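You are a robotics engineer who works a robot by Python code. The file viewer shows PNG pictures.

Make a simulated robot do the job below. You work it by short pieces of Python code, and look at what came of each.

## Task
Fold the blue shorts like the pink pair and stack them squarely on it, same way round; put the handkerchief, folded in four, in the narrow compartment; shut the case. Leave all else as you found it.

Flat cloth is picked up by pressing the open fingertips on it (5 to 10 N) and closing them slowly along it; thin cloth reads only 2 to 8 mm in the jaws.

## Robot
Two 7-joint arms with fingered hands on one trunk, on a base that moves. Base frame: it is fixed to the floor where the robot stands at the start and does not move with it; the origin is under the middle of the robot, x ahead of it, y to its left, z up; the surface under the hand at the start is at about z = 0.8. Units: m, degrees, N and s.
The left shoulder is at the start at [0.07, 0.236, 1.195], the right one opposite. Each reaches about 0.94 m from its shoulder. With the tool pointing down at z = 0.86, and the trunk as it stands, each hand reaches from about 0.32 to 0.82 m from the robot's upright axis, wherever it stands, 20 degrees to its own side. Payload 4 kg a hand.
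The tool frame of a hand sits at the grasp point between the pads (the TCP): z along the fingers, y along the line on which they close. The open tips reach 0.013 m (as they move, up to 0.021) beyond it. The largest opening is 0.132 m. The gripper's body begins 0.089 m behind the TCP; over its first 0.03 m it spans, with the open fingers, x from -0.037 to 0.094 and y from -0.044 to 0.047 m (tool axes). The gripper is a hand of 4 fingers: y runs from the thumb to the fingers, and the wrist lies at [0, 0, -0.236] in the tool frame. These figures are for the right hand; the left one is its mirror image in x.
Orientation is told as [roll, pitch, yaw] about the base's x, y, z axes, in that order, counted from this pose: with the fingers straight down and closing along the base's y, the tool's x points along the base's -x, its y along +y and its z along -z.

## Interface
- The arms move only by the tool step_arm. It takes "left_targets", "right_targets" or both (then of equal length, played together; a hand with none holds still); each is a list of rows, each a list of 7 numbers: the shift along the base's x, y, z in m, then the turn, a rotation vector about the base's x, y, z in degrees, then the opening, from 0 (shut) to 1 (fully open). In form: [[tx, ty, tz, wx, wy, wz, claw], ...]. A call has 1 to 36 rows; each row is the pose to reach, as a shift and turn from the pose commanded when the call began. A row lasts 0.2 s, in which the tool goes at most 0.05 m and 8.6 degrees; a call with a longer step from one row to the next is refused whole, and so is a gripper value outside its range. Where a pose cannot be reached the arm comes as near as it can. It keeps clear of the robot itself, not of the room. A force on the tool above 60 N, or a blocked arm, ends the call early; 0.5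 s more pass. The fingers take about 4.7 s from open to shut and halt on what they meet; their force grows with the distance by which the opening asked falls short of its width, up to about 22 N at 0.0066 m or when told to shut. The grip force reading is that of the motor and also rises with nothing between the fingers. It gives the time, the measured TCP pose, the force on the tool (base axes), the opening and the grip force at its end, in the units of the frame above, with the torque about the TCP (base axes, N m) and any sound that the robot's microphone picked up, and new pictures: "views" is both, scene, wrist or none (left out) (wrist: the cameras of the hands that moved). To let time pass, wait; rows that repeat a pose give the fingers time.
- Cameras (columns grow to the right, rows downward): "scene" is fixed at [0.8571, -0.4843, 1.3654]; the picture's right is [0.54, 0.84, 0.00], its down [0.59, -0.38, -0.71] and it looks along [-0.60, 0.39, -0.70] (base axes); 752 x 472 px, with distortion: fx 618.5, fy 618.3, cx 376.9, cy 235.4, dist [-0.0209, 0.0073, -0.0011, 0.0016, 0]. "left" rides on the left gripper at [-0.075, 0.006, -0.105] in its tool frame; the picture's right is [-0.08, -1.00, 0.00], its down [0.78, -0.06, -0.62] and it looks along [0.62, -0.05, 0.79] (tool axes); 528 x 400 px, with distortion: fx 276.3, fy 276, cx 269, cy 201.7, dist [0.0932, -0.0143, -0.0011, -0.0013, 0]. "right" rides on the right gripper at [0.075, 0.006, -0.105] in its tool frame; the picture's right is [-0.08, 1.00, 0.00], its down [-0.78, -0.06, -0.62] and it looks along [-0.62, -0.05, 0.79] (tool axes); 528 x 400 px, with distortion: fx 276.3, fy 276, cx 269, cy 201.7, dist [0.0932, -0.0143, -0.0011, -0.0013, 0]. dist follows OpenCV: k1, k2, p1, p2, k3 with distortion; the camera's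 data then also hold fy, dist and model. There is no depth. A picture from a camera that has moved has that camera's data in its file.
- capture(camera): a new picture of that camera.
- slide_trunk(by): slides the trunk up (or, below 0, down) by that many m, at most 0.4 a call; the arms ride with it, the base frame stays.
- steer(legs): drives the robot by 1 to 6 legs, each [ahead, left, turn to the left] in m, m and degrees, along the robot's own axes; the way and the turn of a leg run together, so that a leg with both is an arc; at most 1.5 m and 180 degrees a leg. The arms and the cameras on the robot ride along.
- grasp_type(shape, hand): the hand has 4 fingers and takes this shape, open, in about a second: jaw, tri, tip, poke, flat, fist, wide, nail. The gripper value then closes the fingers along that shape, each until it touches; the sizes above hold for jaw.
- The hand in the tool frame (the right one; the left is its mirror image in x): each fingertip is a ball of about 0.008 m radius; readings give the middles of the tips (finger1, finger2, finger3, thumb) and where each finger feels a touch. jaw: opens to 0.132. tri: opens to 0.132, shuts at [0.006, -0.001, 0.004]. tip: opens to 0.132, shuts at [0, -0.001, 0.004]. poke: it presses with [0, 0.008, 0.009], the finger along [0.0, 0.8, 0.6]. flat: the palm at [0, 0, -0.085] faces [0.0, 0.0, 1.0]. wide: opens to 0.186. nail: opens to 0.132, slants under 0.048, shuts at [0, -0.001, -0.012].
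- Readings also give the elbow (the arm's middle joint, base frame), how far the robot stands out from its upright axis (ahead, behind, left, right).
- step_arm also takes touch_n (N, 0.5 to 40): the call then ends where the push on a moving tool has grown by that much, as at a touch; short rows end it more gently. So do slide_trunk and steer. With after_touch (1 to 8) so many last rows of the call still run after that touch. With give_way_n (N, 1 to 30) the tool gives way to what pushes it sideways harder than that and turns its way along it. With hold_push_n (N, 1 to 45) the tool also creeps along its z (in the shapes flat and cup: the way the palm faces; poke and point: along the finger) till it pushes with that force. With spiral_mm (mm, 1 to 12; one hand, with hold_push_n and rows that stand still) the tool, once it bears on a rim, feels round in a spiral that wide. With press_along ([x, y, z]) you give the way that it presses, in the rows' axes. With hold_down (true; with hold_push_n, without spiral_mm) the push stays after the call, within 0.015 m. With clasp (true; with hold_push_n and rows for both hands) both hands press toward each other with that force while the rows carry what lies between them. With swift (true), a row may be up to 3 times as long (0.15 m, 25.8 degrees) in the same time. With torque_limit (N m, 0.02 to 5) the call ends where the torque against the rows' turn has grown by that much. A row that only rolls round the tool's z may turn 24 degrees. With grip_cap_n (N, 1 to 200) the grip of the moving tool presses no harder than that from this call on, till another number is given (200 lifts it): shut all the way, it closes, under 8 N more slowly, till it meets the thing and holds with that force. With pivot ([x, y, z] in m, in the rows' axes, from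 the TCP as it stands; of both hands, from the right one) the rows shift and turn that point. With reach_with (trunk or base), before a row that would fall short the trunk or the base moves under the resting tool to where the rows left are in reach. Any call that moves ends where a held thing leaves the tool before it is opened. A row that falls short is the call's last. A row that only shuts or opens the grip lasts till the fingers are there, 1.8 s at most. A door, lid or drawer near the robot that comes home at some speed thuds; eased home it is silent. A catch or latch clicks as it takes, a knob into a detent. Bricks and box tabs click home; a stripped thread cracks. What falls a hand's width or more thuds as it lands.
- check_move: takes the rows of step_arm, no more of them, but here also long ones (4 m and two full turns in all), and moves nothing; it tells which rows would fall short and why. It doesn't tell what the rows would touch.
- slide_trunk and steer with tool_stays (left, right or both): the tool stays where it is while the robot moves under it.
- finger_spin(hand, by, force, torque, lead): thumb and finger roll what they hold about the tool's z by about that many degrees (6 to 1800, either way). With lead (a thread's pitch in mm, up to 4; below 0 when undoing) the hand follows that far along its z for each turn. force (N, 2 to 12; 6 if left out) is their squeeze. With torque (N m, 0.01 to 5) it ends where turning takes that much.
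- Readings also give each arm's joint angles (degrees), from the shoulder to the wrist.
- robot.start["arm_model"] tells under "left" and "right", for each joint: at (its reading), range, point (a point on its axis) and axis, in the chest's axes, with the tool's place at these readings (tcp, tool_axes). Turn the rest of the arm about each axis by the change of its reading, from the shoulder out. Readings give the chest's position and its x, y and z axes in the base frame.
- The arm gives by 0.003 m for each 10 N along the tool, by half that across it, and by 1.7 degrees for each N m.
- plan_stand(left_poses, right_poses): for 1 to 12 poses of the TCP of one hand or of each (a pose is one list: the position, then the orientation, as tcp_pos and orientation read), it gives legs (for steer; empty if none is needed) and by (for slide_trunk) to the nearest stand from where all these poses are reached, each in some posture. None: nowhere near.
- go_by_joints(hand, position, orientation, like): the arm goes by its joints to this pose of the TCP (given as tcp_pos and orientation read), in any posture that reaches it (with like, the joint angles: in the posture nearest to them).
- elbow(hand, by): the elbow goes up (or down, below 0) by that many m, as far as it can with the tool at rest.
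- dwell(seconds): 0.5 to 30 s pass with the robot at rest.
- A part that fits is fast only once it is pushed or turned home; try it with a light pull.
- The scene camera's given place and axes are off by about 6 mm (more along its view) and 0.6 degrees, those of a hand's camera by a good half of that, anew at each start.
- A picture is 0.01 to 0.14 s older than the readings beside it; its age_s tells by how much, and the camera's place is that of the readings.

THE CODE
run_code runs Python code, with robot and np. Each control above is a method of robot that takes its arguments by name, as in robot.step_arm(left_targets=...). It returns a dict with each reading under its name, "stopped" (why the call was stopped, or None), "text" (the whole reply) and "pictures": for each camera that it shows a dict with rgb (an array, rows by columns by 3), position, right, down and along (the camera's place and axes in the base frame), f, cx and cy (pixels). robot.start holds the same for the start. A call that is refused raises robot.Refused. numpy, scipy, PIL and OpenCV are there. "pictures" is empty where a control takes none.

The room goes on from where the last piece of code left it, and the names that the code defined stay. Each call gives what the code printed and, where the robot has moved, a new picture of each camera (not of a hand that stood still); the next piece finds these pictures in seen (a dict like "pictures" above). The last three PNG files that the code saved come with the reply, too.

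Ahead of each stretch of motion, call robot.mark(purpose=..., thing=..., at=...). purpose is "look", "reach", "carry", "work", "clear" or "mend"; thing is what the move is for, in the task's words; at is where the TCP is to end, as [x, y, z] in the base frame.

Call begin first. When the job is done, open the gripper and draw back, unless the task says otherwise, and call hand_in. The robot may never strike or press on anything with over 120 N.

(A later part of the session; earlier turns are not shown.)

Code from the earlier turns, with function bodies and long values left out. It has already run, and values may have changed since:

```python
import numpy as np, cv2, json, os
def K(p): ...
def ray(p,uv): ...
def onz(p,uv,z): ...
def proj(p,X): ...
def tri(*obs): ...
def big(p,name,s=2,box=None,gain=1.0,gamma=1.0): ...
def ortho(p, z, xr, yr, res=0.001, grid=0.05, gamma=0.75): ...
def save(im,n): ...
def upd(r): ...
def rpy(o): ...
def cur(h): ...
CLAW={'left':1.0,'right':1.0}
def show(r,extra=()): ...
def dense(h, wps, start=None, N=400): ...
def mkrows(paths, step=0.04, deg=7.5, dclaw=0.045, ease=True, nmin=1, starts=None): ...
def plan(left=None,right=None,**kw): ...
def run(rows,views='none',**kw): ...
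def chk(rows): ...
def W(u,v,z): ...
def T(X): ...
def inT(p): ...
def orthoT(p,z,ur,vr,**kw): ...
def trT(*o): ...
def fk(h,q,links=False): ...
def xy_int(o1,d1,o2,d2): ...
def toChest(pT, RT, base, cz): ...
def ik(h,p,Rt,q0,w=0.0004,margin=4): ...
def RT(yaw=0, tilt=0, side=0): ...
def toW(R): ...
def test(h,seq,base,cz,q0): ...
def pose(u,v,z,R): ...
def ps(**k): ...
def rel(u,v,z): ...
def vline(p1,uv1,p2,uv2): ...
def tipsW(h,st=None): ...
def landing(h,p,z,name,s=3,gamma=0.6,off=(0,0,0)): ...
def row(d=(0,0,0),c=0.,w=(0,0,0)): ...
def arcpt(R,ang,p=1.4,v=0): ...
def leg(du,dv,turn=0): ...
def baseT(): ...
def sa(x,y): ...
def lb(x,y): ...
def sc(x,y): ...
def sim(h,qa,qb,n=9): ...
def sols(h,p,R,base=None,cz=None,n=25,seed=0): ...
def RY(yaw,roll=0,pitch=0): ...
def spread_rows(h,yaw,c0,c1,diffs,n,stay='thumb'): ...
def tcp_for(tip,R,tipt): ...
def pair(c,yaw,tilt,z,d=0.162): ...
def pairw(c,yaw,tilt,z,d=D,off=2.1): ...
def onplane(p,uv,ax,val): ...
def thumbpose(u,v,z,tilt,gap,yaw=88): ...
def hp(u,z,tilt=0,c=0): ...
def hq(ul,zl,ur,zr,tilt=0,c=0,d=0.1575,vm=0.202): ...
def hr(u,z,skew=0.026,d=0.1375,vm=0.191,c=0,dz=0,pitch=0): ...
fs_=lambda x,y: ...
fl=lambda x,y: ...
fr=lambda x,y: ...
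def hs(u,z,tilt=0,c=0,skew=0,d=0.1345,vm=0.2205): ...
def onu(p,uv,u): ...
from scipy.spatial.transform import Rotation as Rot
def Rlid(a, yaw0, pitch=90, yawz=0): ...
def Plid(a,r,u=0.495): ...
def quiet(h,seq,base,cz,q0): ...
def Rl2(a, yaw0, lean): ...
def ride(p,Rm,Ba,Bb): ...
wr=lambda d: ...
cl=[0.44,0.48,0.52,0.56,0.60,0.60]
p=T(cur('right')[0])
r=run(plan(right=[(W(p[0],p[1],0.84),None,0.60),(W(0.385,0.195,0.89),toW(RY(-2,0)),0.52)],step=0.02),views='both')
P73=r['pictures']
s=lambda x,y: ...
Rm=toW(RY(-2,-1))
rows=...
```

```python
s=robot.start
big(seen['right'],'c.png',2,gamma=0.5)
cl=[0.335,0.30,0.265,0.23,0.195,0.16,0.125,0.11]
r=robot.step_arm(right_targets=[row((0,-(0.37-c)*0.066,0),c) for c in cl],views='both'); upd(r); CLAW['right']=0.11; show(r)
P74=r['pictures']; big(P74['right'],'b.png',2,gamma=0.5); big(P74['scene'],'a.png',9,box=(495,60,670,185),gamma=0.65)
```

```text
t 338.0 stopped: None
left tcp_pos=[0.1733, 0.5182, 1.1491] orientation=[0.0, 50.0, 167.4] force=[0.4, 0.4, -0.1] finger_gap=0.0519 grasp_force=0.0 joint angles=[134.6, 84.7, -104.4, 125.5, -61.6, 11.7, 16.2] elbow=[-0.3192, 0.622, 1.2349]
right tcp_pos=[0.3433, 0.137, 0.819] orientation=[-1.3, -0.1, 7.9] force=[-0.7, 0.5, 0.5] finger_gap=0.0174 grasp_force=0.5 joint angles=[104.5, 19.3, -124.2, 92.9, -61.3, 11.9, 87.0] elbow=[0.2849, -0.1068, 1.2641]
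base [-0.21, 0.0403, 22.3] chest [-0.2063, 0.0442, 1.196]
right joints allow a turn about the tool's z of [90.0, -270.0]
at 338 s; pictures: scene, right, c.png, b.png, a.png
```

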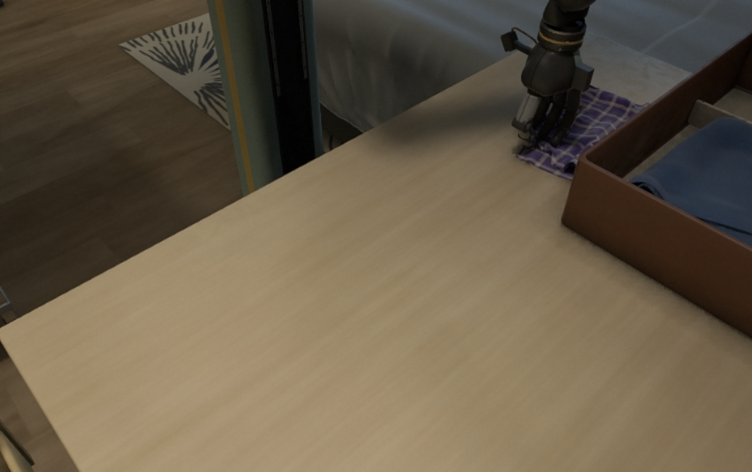

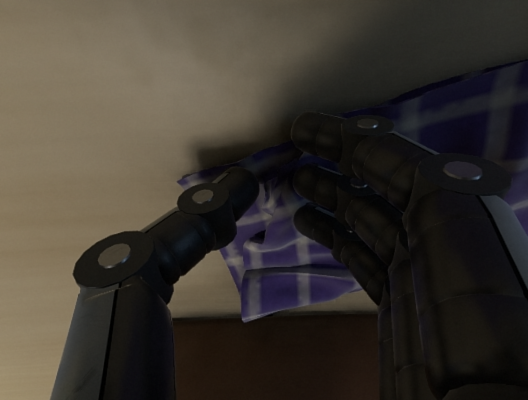

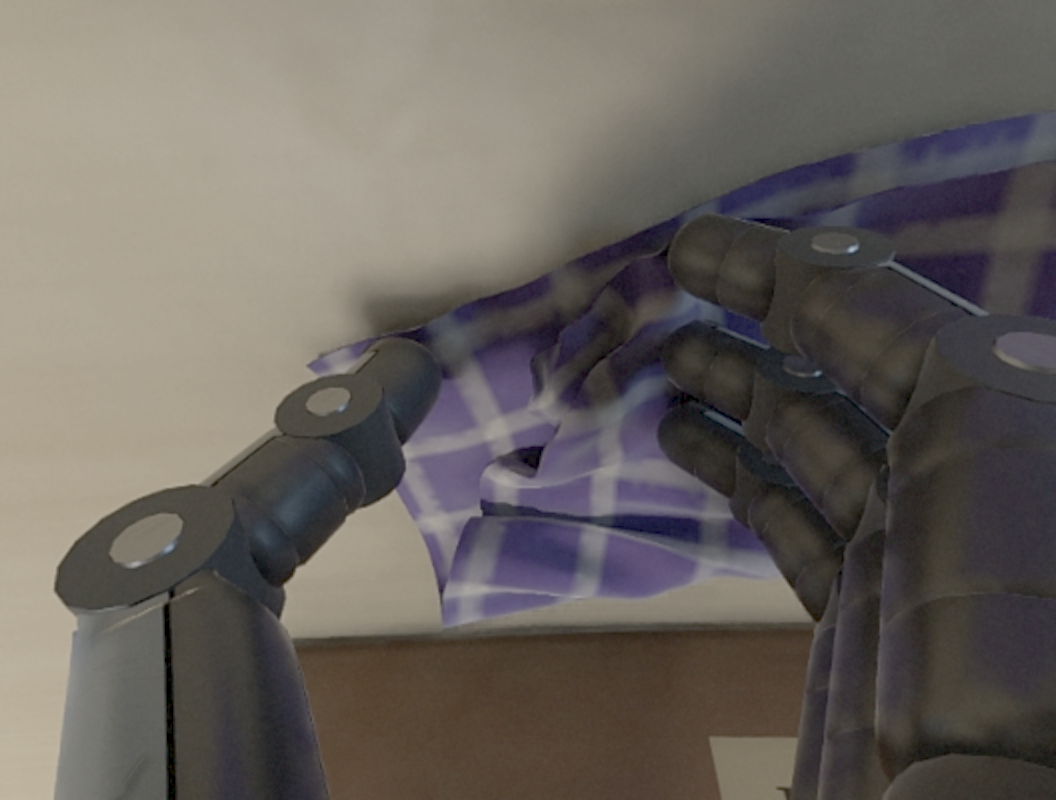

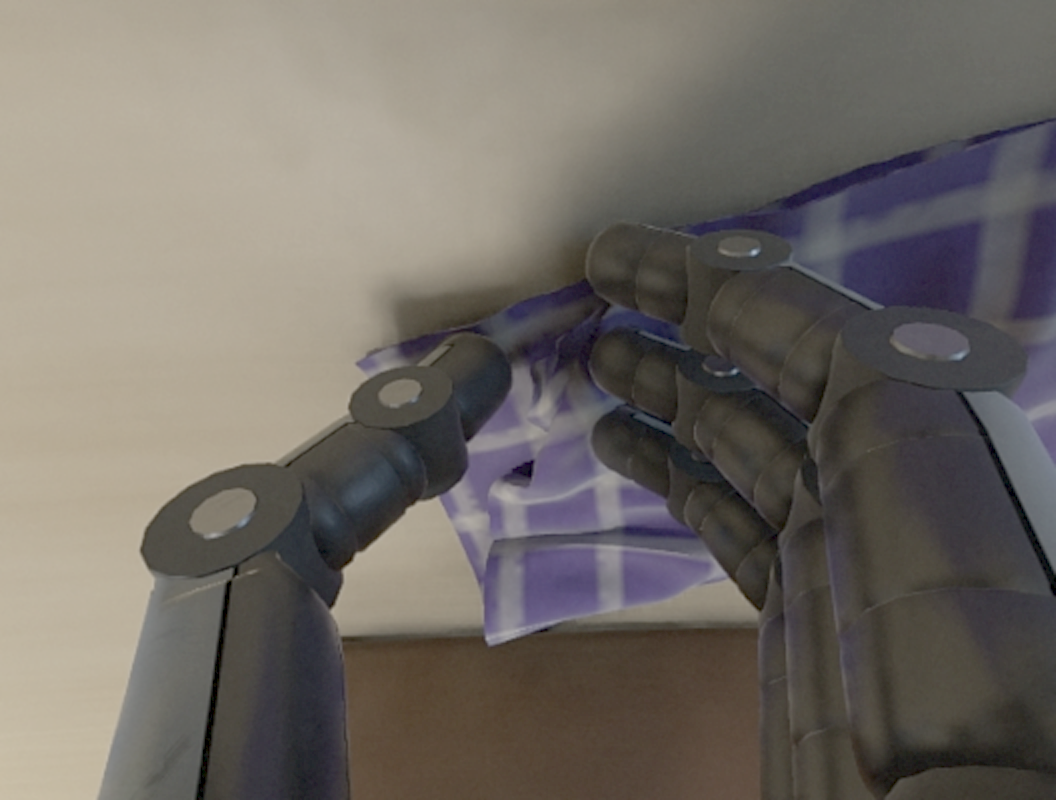

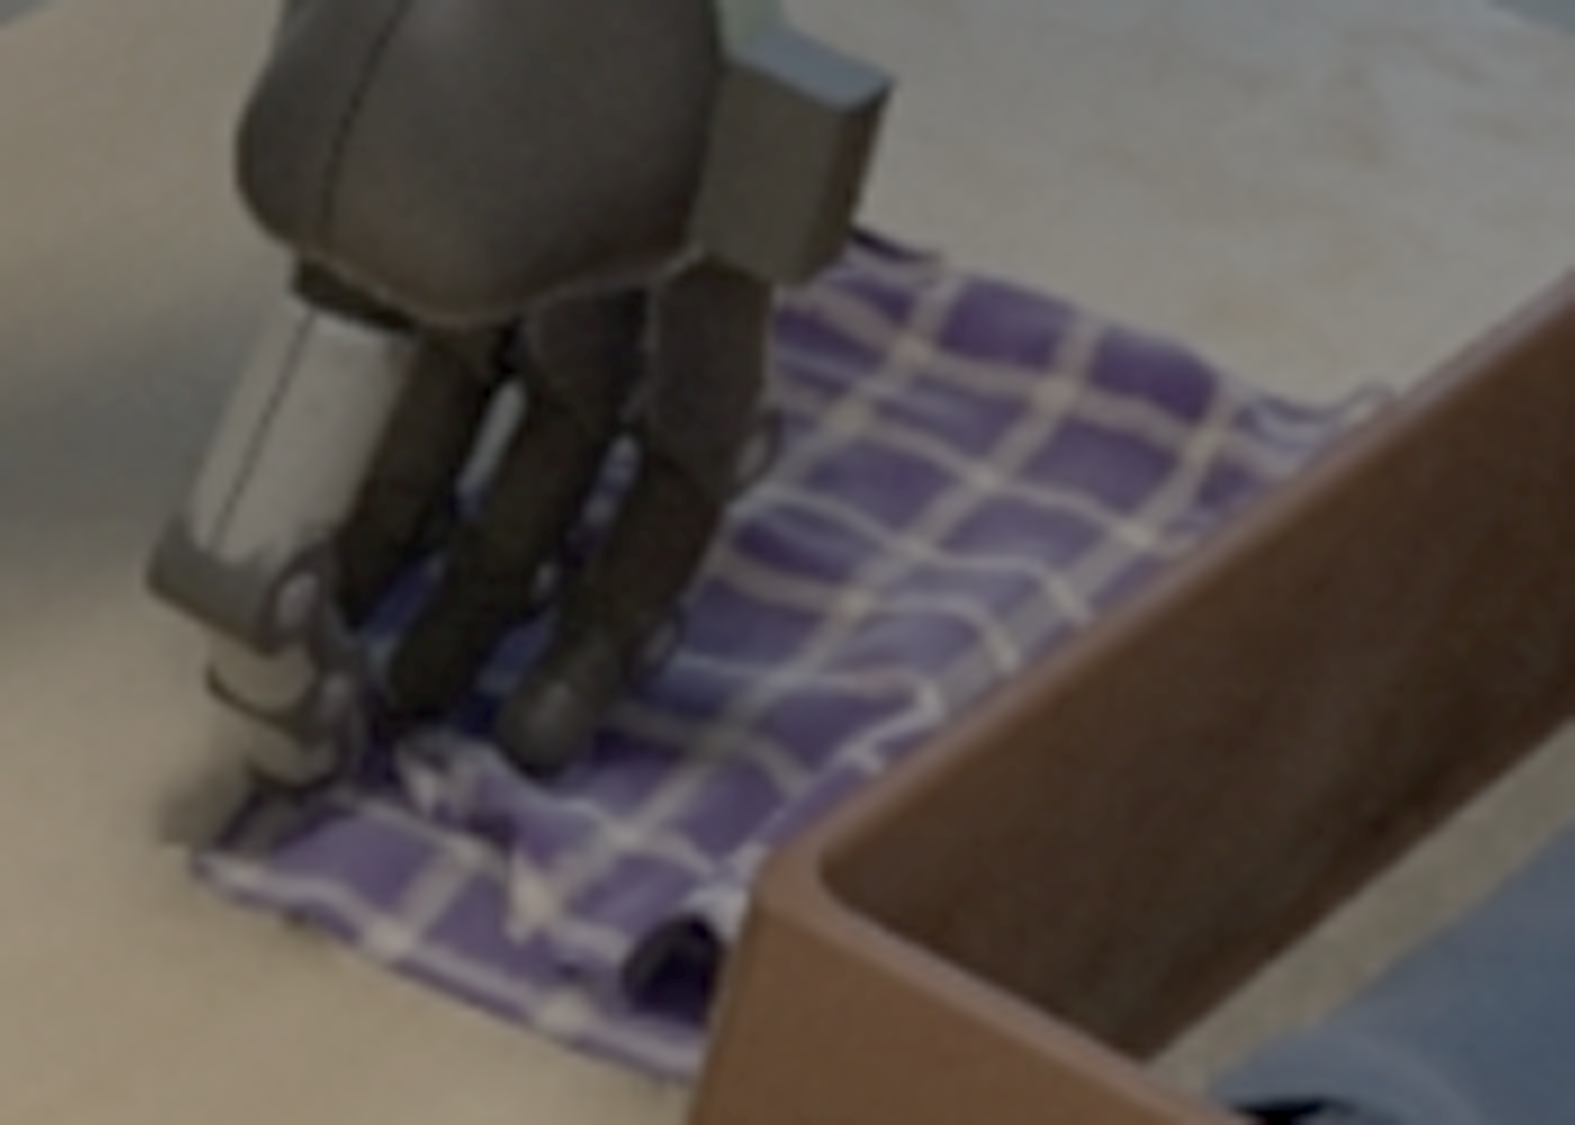

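```python
r=robot.step_arm(right_targets=[row((-0.001*i,-0.005*i,0),0.11) for i in (1,2,3)],views='both'); upd(r); show(r)
big(r['pictures']['right'],'b.png',2,gamma=0.5)
robot.mark(purpose='reach',thing='handkerchief',at=list(W(0.38,0.16,0.885)))
p=T(cur('right')[0])
r=run(plan(right=[(W(p[0],p[1],0.842),None,0.13),(W(0.368,0.10,0.872),toW(RY(0,0)),0.26),(W(0.378,0.16,0.885),toW(RY(4,1.5)),0.40)],step=0.025),views='both'); show(r)
P75=r['pictures']; big(P75['scene'],'a.png',9,box=(495,60,670,185),gamma=0.65)
save(orthoT(P75['right'],0.810,(0.27,0.49),(0.0,0.35),res=0.0003,gamma=0.5),'c.png')
```

```text
t 339.2 stopped: None
left tcp_pos=[0.1733, 0.5181, 1.1492] orientation=[0.0, 50.0, 167.4] force=[0.4, 0.3, -0.1] finger_gap=0.0519 grasp_force=0.0 joint angles=[134.6, 84.7, -104.4, 125.5, -61.6, 11.7, 16.2] elbow=[-0.3192, 0.622, 1.2349]
right tcp_pos=[0.343, 0.1217, 0.8189] orientation=[-1.3, 0.0, 7.9] force=[-1.0, 0.5, 0.6] finger_gap=0.0153 grasp_force=0.0 joint angles=[104.9, 21.7, -124.4, 95.3, -61.3, 11.0, 86.6] elbow=[0.2859, -0.1219, 1.2648]
base [-0.21, 0.0403, 22.3] chest [-0.2063, 0.044, 1.196]
right joints allow a turn about the tool's z of [90.0, -270.0]
t 341.3 stopped: None
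left tcp_pos=[0.1733, 0.518, 1.1492] orientation=[-0.1, 50.0, 167.4] force=[0.3, 0.5, 0.1] finger_gap=0.0519 grasp_force=0.1 joint angles=[134.6, 84.7, -104.4, 125.6, -61.6, 11.6, 16.3] elbow=[-0.3181, 0.6222, 1.235]
right tcp_pos=[0.3444, 0.2233, 0.8851] orientation=[1.6, -0.1, 14.2] force=[-0.8, 0.1, 0.5] finger_gap=0.0503 grasp_force=0.0 joint angles=[108.4, 9.8, -119.6, 82.6, -64.1, 21.3, 81.4] elbow=[0.2671, -0.0519, 1.2919]
base [-0.21, 0.0404, 22.3] chest [-0.206, 0.0445, 1.1968]
right joints allow a turn about the tool's z of [100.0, -270.0]
at 341 s; pictures: scene, right, b.png, a.png, c.png
```

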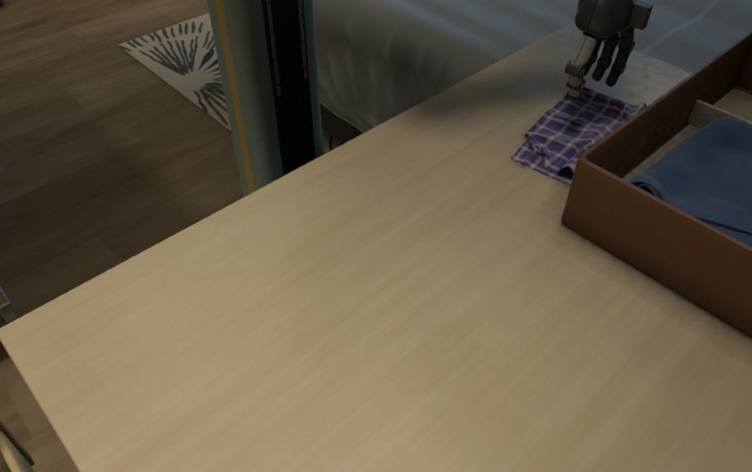

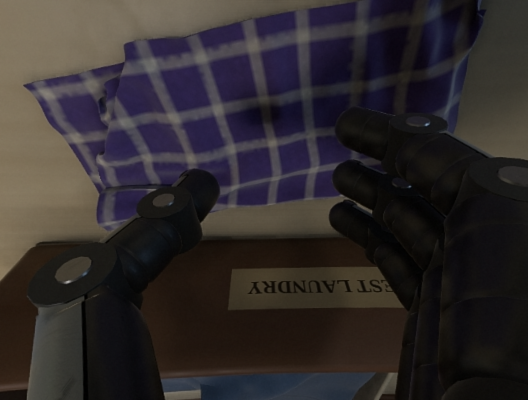

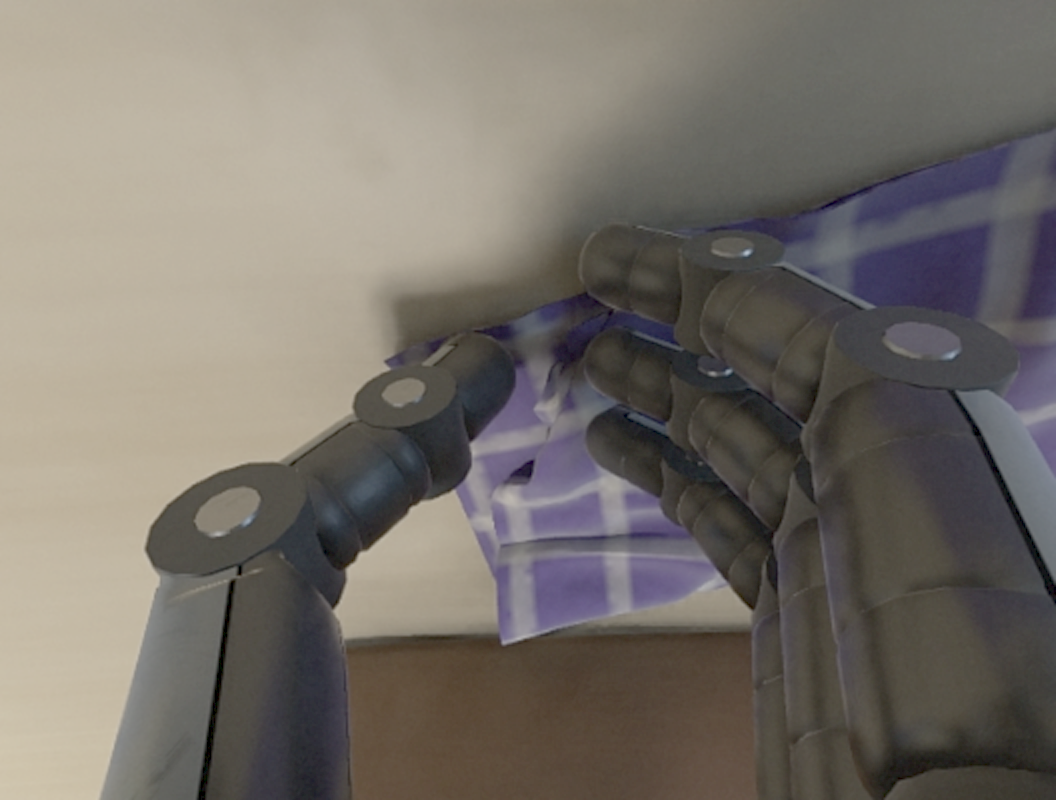

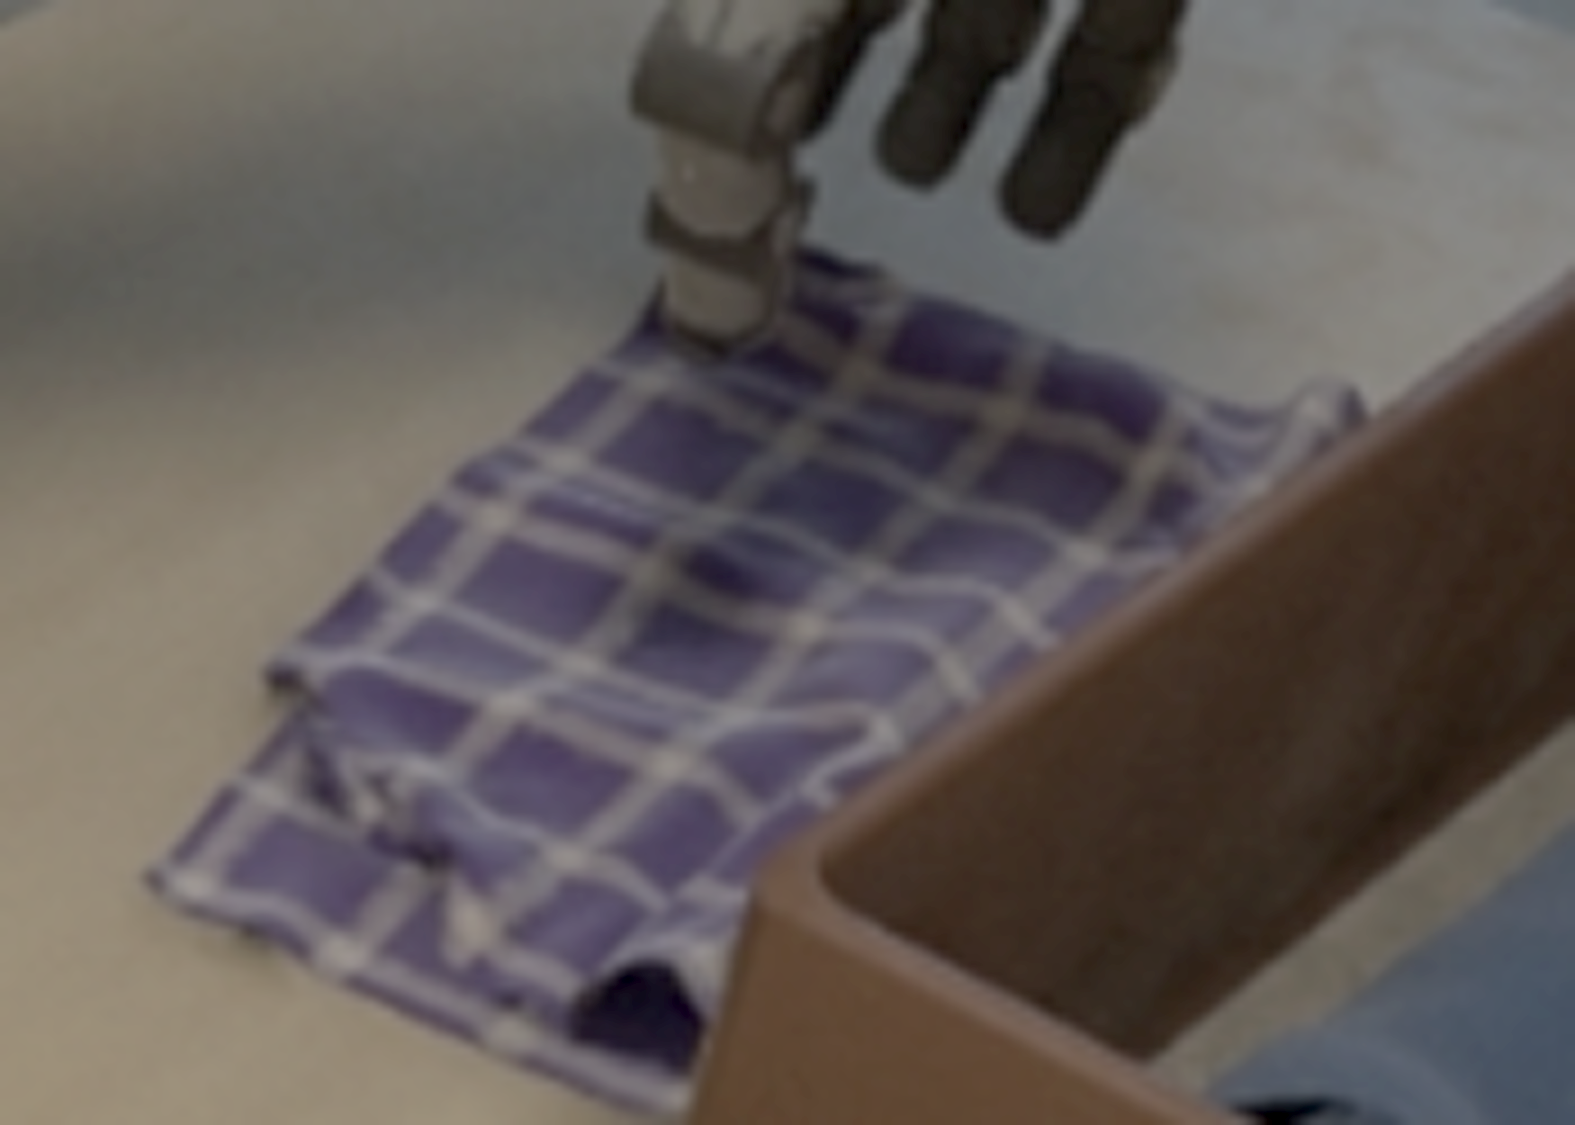

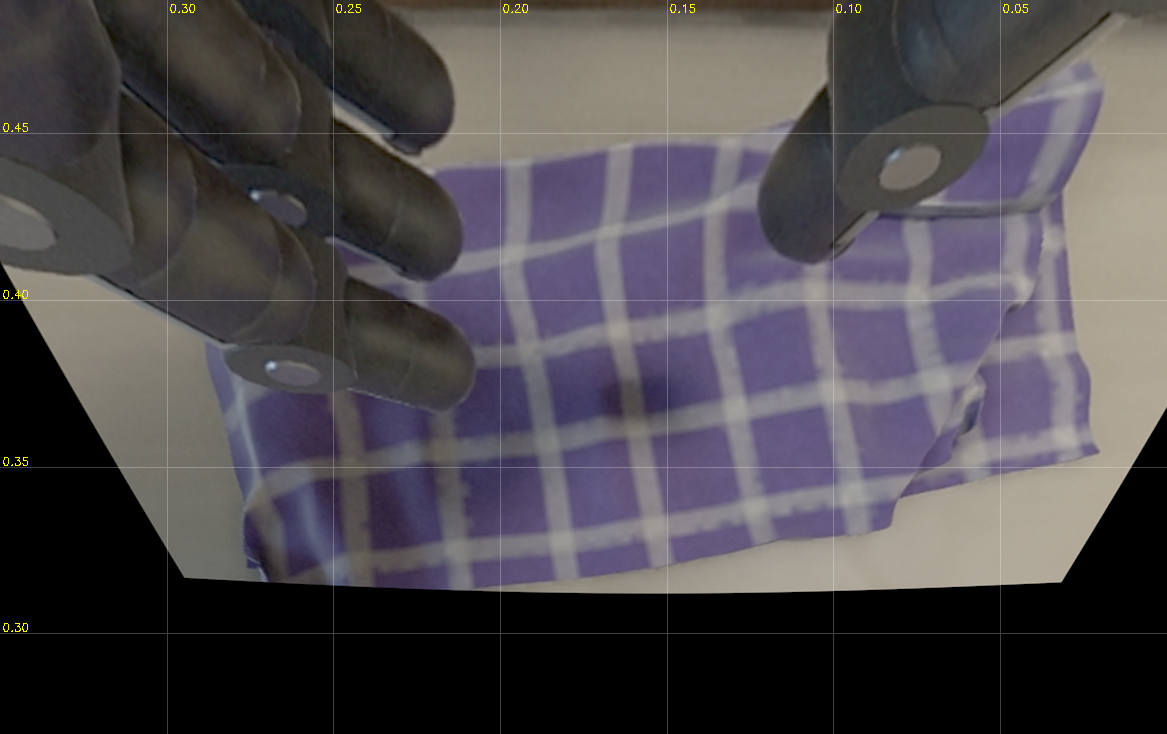

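```python
robot.mark(purpose='reach',thing='handkerchief',at=list(W(0.378,0.16,0.817)))
r=run(plan(right=[(W(0.378,0.160,0.84),toW(RY(9,0.3)),0.38),(W(0.378,0.160,0.822),toW(RY(9,0.3)),0.38)],step=0.018),views='wrist'); show(r)
landing('right',r['pictures']['right'],0.807,'a.png',s=2)
def rd(n=5):
    F=[];Q=[];tp=[]
    for i in range(n):
        c=robot.capture(camera='right')
        if 'right_torque' not in c: return None
        F.append(c['right_force']);Q.append(c['right_torque']);tp.append(c['right_fingertips'])
    return T(np.mean(F,0)),T(np.mean(Q,0)),np.mean(tp,0)
print(r['right_torque'],r['right_force'],r['right_fingertips']); b0=rd(); print(b0)
r=robot.step_arm(right_targets=[row((0,0,-0.003),0.38)]*6,hold_push_n=9,grip_cap_n=16,views='none'); upd(r); show(r)
print(r['right_torque'],r['right_force'],r['right_fingertips']); b1=rd(); print(b1)
```

```text
t 342.6 stopped: None
left tcp_pos=[0.1733, 0.5182, 1.1492] orientation=[0.0, 50.0, 167.4] force=[0.1, 0.5, -0.5] finger_gap=0.0519 grasp_force=0.0 joint angles=[134.6, 84.7, -104.4, 125.6, -61.6, 11.7, 16.3] elbow=[-0.3181, 0.6222, 1.235]
right tcp_pos=[0.3442, 0.2228, 0.8216] orientation=[0.2, 0.1, 19.0] force=[-0.8, 0.3, 0.5] finger_gap=0.0506 grasp_force=0.0 joint angles=[102.9, 6.7, -124.1, 79.0, -59.7, 18.5, 76.9] elbow=[0.2679, -0.033, 1.257]
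base [-0.21, 0.0404, 22.3] chest [-0.206, 0.0446, 1.196]
right joints allow a turn about the tool's z of [110.0, -260.0]
[-0.08, -0.13, 0.0] [-0.8, 0.3, 0.5] [[0.0231, 0.0339, 0.0048], [0.0003, 0.034, 0.0052], [-0.0229, 0.0347, 0.0044], [-0.0003, -0.0345, 0.0042]]
None
t 344.5 stopped: None
left tcp_pos=[0.1728, 0.518, 1.1493] orientation=[-0.1, 50.0, 167.4] force=[0.0, 0.3, -0.2] finger_gap=0.0519 grasp_force=0.0 joint angles=[134.6, 84.6, -104.4, 125.4, -61.6, 11.7, 16.3] elbow=[-0.3181, 0.6222, 1.235]
right tcp_pos=[0.3443, 0.2232, 0.8165] orientation=[0.2, -0.1, 19.0] force=[-0.1, -0.1, 6.8] finger_gap=0.0512 grasp_force=0.0 joint angles=[102.2, 6.5, -124.2, 78.5, -59.5, 18.0, 76.7] elbow=[0.2679, -0.0311, 1.2529]
base [-0.21, 0.0403, 22.3] chest [-0.2072, 0.0441, 1.1961]
left_mean force [0.25, 0.36, -0.39]
right_mean force [-1.25, -0.9, 9.18]
right joints allow a turn about the tool's z of [110.0, -260.0]
[-0.07, -0.2, 0.01] [-0.1, -0.1, 6.8] [[0.0231, 0.0339, 0.0048], [0.0003, 0.0328, 0.0054], [-0.0229, 0.0335, 0.0048], [-0.0003, -0.0345, 0.0042]]
None
at 345 s; pictures: scene, right, a.png
```

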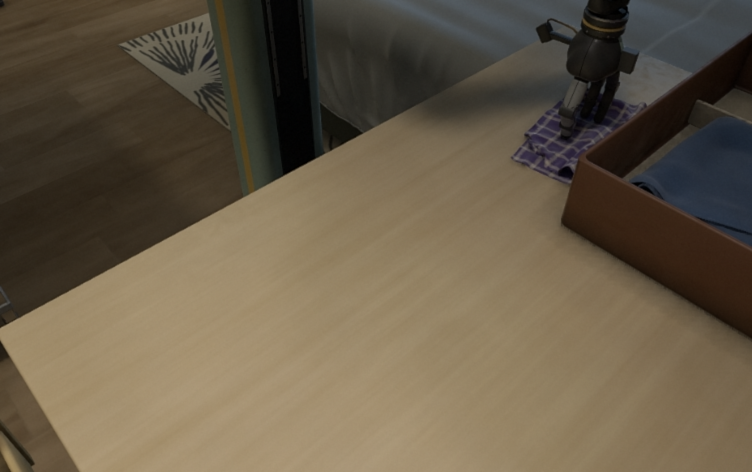

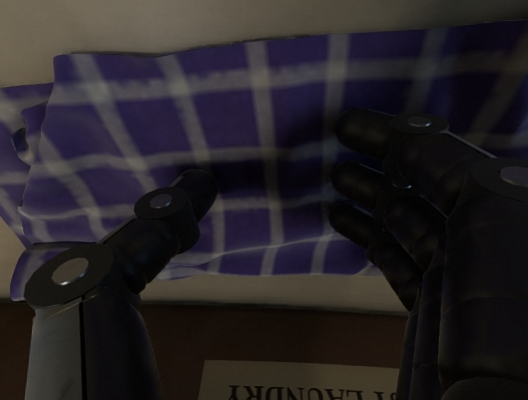

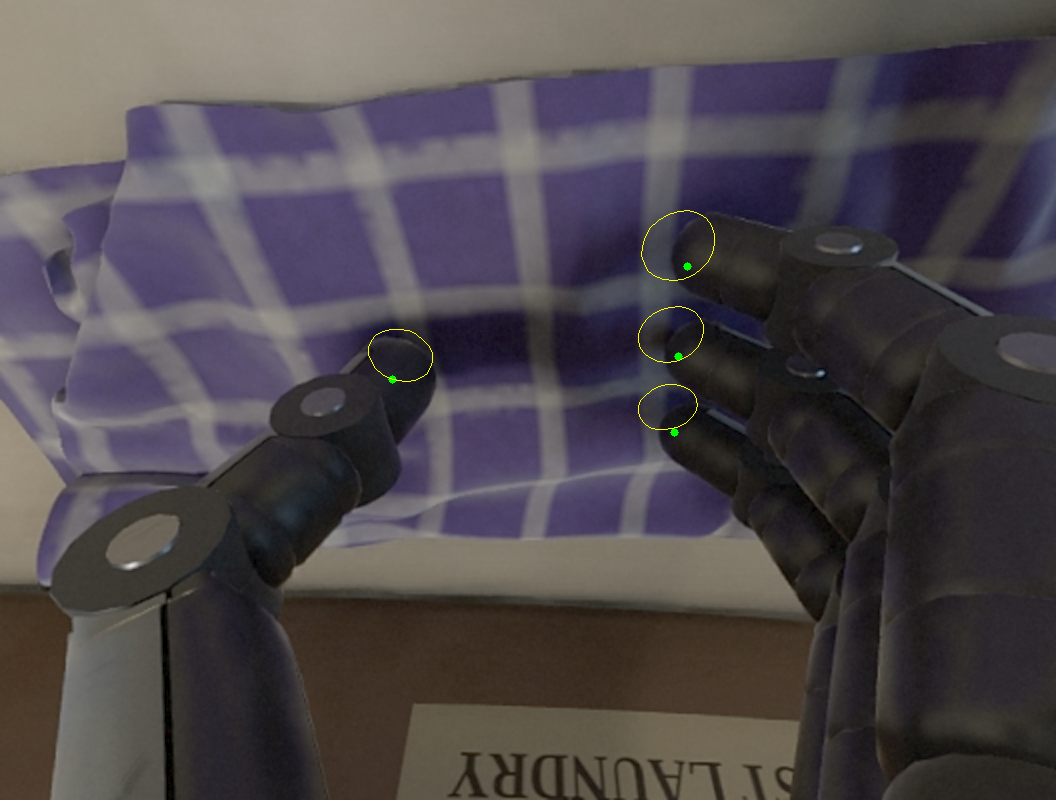

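```python
ax=np.array([-np.sin(np.radians(9)),np.cos(np.radians(9)),0]); rax=Rot.from_euler('z',19,degrees=True).apply([1,0,0])
cl=[0.35,0.32,0.29,0.26,0.23,0.23]
r=robot.step_arm(right_targets=[row(tuple(ax*(0.38-c)*0.066),c) for c in cl],hold_push_n=9,views='both'); upd(r); CLAW['right']=0.23; show(r)
print('dT',(np.array(r['right_torque'])-[-0.08,-0.13,0])@rax,r['right_fingertips'])
P76=r['pictures']; big(P76['right'],'b.png',2,gamma=0.5); big(P76['scene'],'a.png',9,box=(495,60,670,185),gamma=0.65)
```

```text
t 346.2 stopped: None
left tcp_pos=[0.1729, 0.5181, 1.1494] orientation=[-0.1, 50.0, 167.4] force=[0.4, 0.2, -0.2] finger_gap=0.0519 grasp_force=0.1 joint angles=[134.6, 84.6, -104.4, 125.5, -61.6, 11.7, 16.3] elbow=[-0.3181, 0.6222, 1.235]
right tcp_pos=[0.342, 0.2327, 0.8149] orientation=[0.5, -0.1, 19.0] force=[-1.6, 0.1, 11.5] finger_gap=0.0238 grasp_force=1.2 joint angles=[101.7, 5.3, -123.9, 77.1, -59.5, 18.3, 76.8] elbow=[0.2662, -0.0239, 1.2499]
base [-0.21, 0.0403, 22.3] chest [-0.2074, 0.0442, 1.1962]
right joints allow a turn about the tool's z of [110.0, -260.0]
dT 0.08835235334851008 [[0.0228, 0.0166, 0.004], [0.0005, 0.0167, 0.0043], [-0.023, 0.0163, 0.0039], [0.0003, -0.0155, 0.0014]]
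at 346 s; pictures: scene, right, b.png, a.png
```

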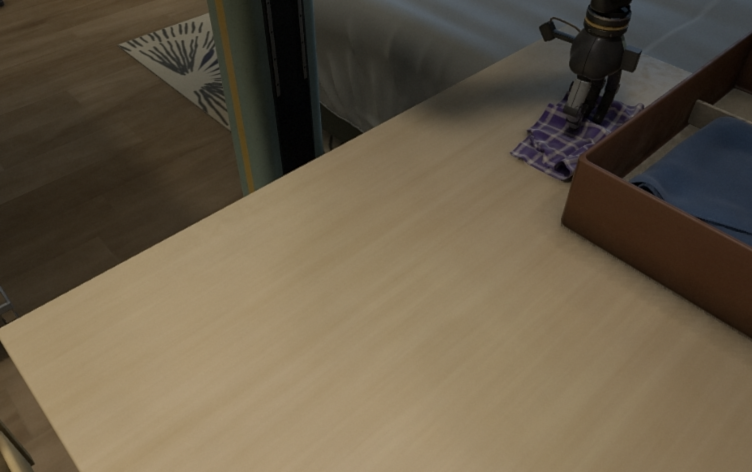

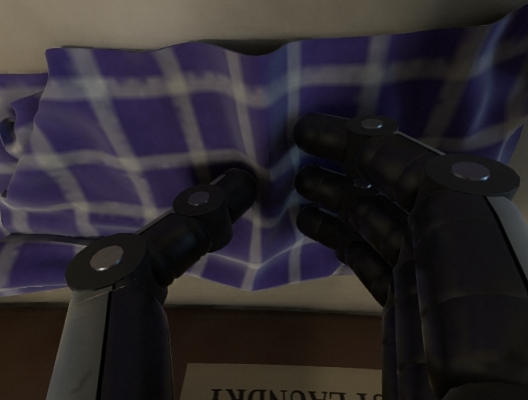

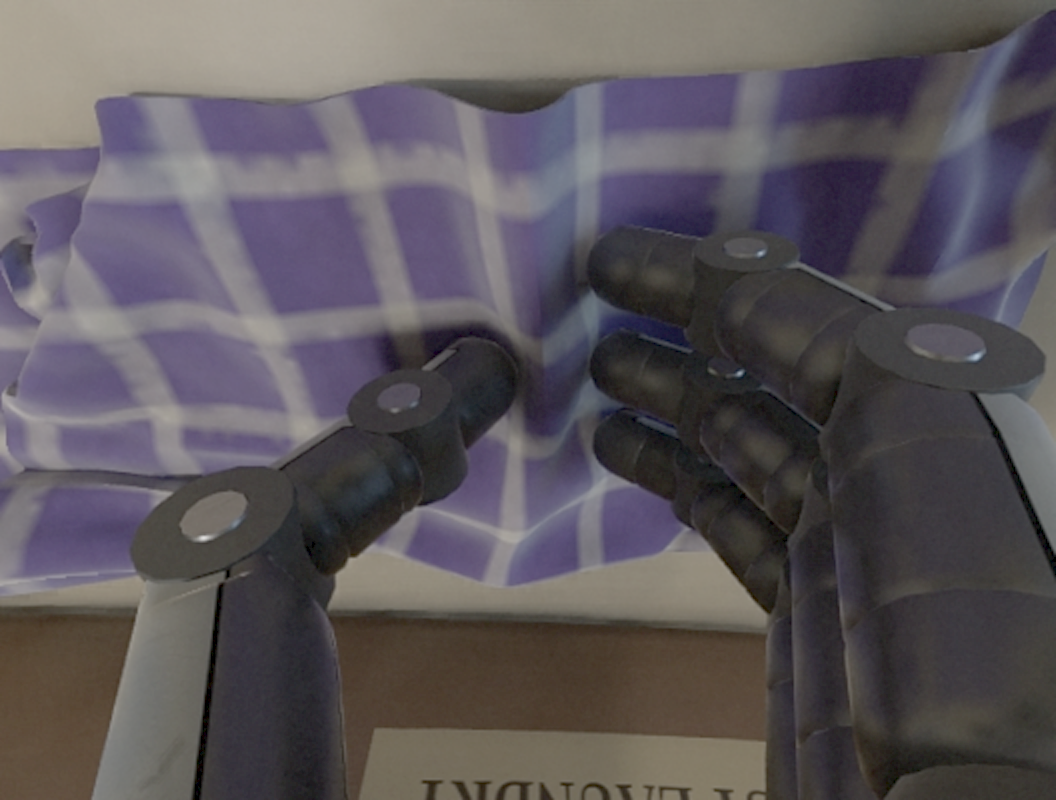

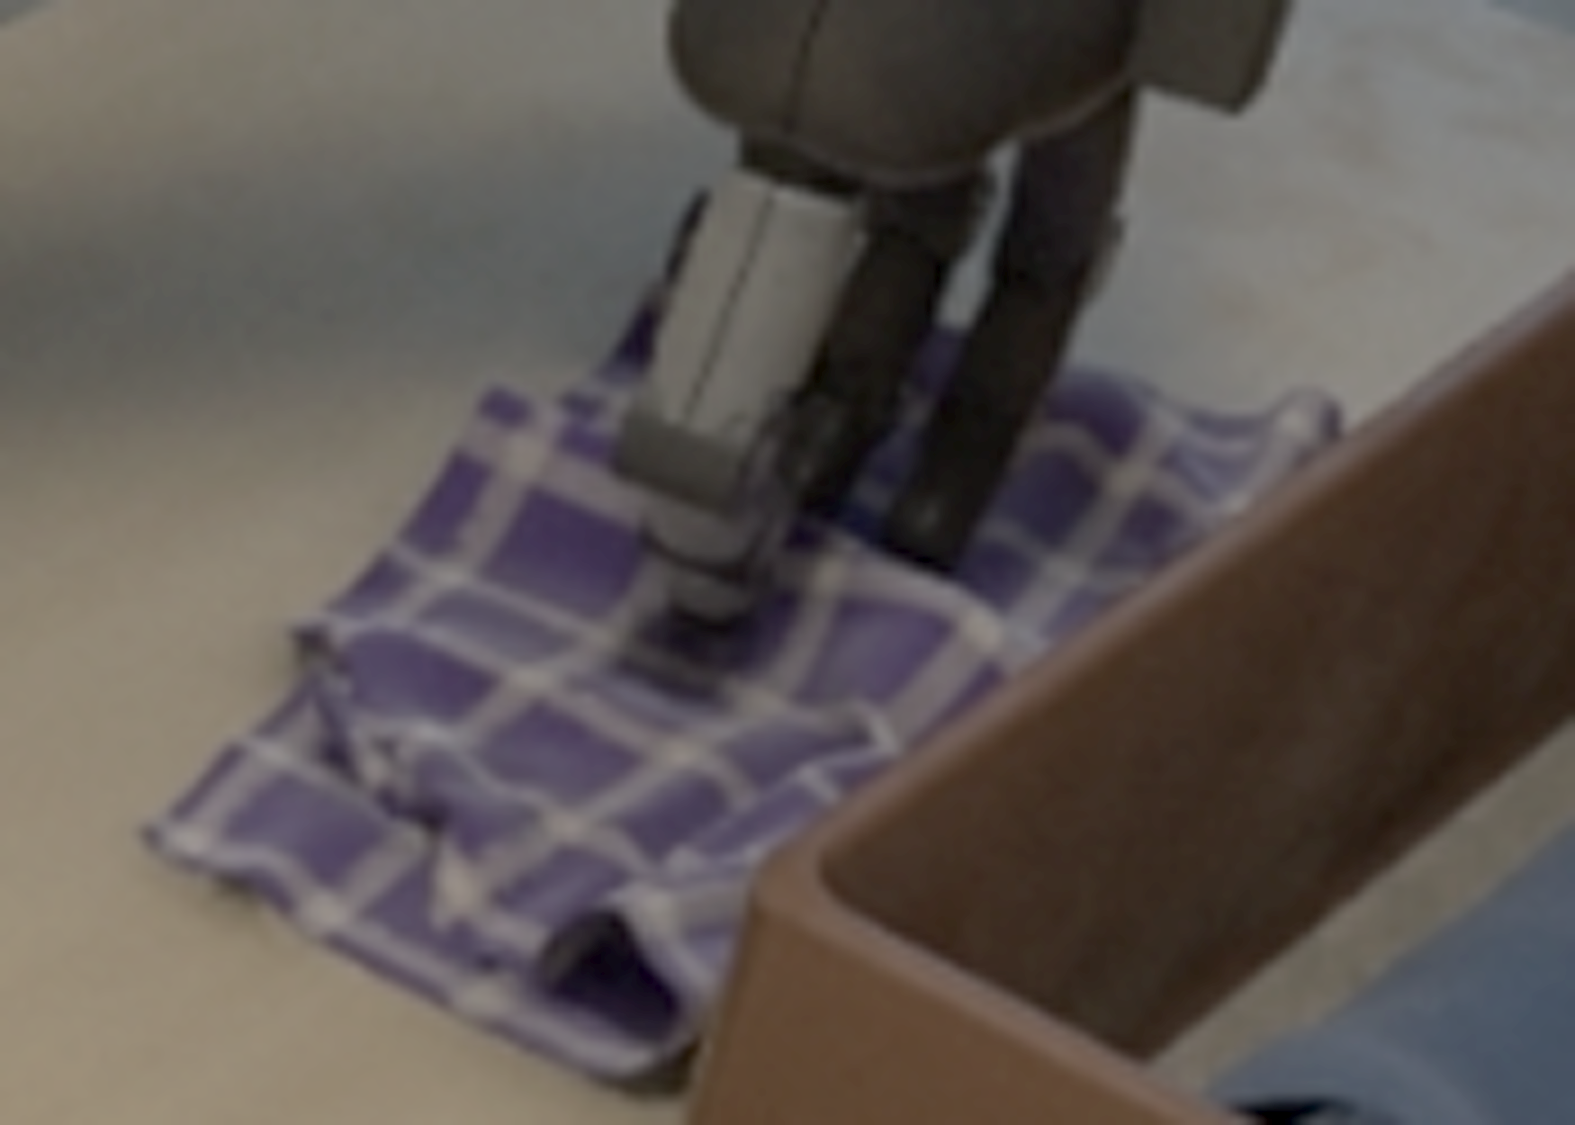

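```python
cl=[0.19,0.15,0.11,0,0,0,0,0]; sh=[0.001,0.003,0.005,0.007,0.008,0.008,0.008,0.008]
wv=np.array([np.cos(np.radians(9)),np.sin(np.radians(9)),0])
r=robot.step_arm(right_targets=[row(tuple(-ax*d),c,tuple(wv*min(2.0,1.0*(i+1)))) for i,(c,d) in enumerate(zip(cl,sh))],hold_push_n=9,views='wrist'); upd(r); CLAW['right']=0.0; show(r)
print('dT',(np.array(r['right_torque'])-[-0.08,-0.13,0])@rax,r['right_fingertips'])
big(r['pictures']['right'],'c.png',2,gamma=0.5)
robot.mark(purpose='work',thing='handkerchief',at=list(W(0.378,0.162,0.85)))
p=T(cur('right')[0]); print(p)
r=run(plan(right=[(W(p[0],p[1],0.848),None,0)],step=0.007),views='both'); show(r); print(r['right_fingertips'])
P77=r['pictures']; big(P77['right'],'b.png',2,gamma=0.5); big(P77['scene'],'a.png',9,box=(495,60,670,185),gamma=0.65)
```

```text
t 348.5 stopped: None
left tcp_pos=[0.1729, 0.5181, 1.1494] orientation=[-0.1, 50.0, 167.4] force=[0.1, 0.3, -0.3] finger_gap=0.0519 grasp_force=0.0 joint angles=[134.6, 84.6, -104.4, 125.5, -61.6, 11.7, 16.3] elbow=[-0.3181, 0.6222, 1.235]
right tcp_pos=[0.3442, 0.2262, 0.8147] orientation=[2.6, 0.0, 19.0] force=[-1.3, 0.2, 10.7] finger_gap=0.0062 grasp_force=16.5 joint angles=[101.5, 8.3, -123.2, 79.2, -58.0, 17.4, 76.2] elbow=[0.273, -0.041, 1.2489]
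base [-0.21, 0.0403, 22.3] chest [-0.2074, 0.0441, 1.1962]
left_mean force [0.18, 0.33, -0.37]
right_mean force [-1.56, 1.07, 9.64]
right joints allow a turn about the tool's z of [110.0, -260.0]
dT 0.10726272486049641 [[0.0228, 0.0038, 0.002], [-0.0005, 0.0121, 0.0037], [-0.0235, 0.0038, 0.0024], [-0.0001, -0.005, 0.0004]]
[0.37825005 0.16299381 0.8147    ]
t 350.3 stopped: None
left tcp_pos=[0.1734, 0.5183, 1.1493] orientation=[0.0, 50.0, 167.4] force=[0.2, 0.2, 0.0] finger_gap=0.0519 grasp_force=0.1 joint angles=[134.6, 84.7, -104.4, 125.5, -61.6, 11.7, 16.3] elbow=[-0.3181, 0.6222, 1.235]
right tcp_pos=[0.3439, 0.2249, 0.843] orientation=[2.3, 0.2, 19.0] force=[-0.7, 0.3, 0.2] finger_gap=0.0004 grasp_force=15.8 joint angles=[104.3, 9.1, -121.6, 80.9, -60.6, 19.0, 76.4] elbow=[0.271, -0.047, 1.2658]
base [-0.21, 0.0404, 22.3] chest [-0.2062, 0.0445, 1.1958]
right joints allow a turn about the tool's z of [100.0, -260.0]
[[0.0231, -0.0002, 0.0014], [0.0001, 0.0133, 0.0061], [-0.023, 0.0003, 0.0026], [0.0, -0.0039, 0.0011]]
at 350 s; pictures: scene, right, c.png, b.png, a.png
```

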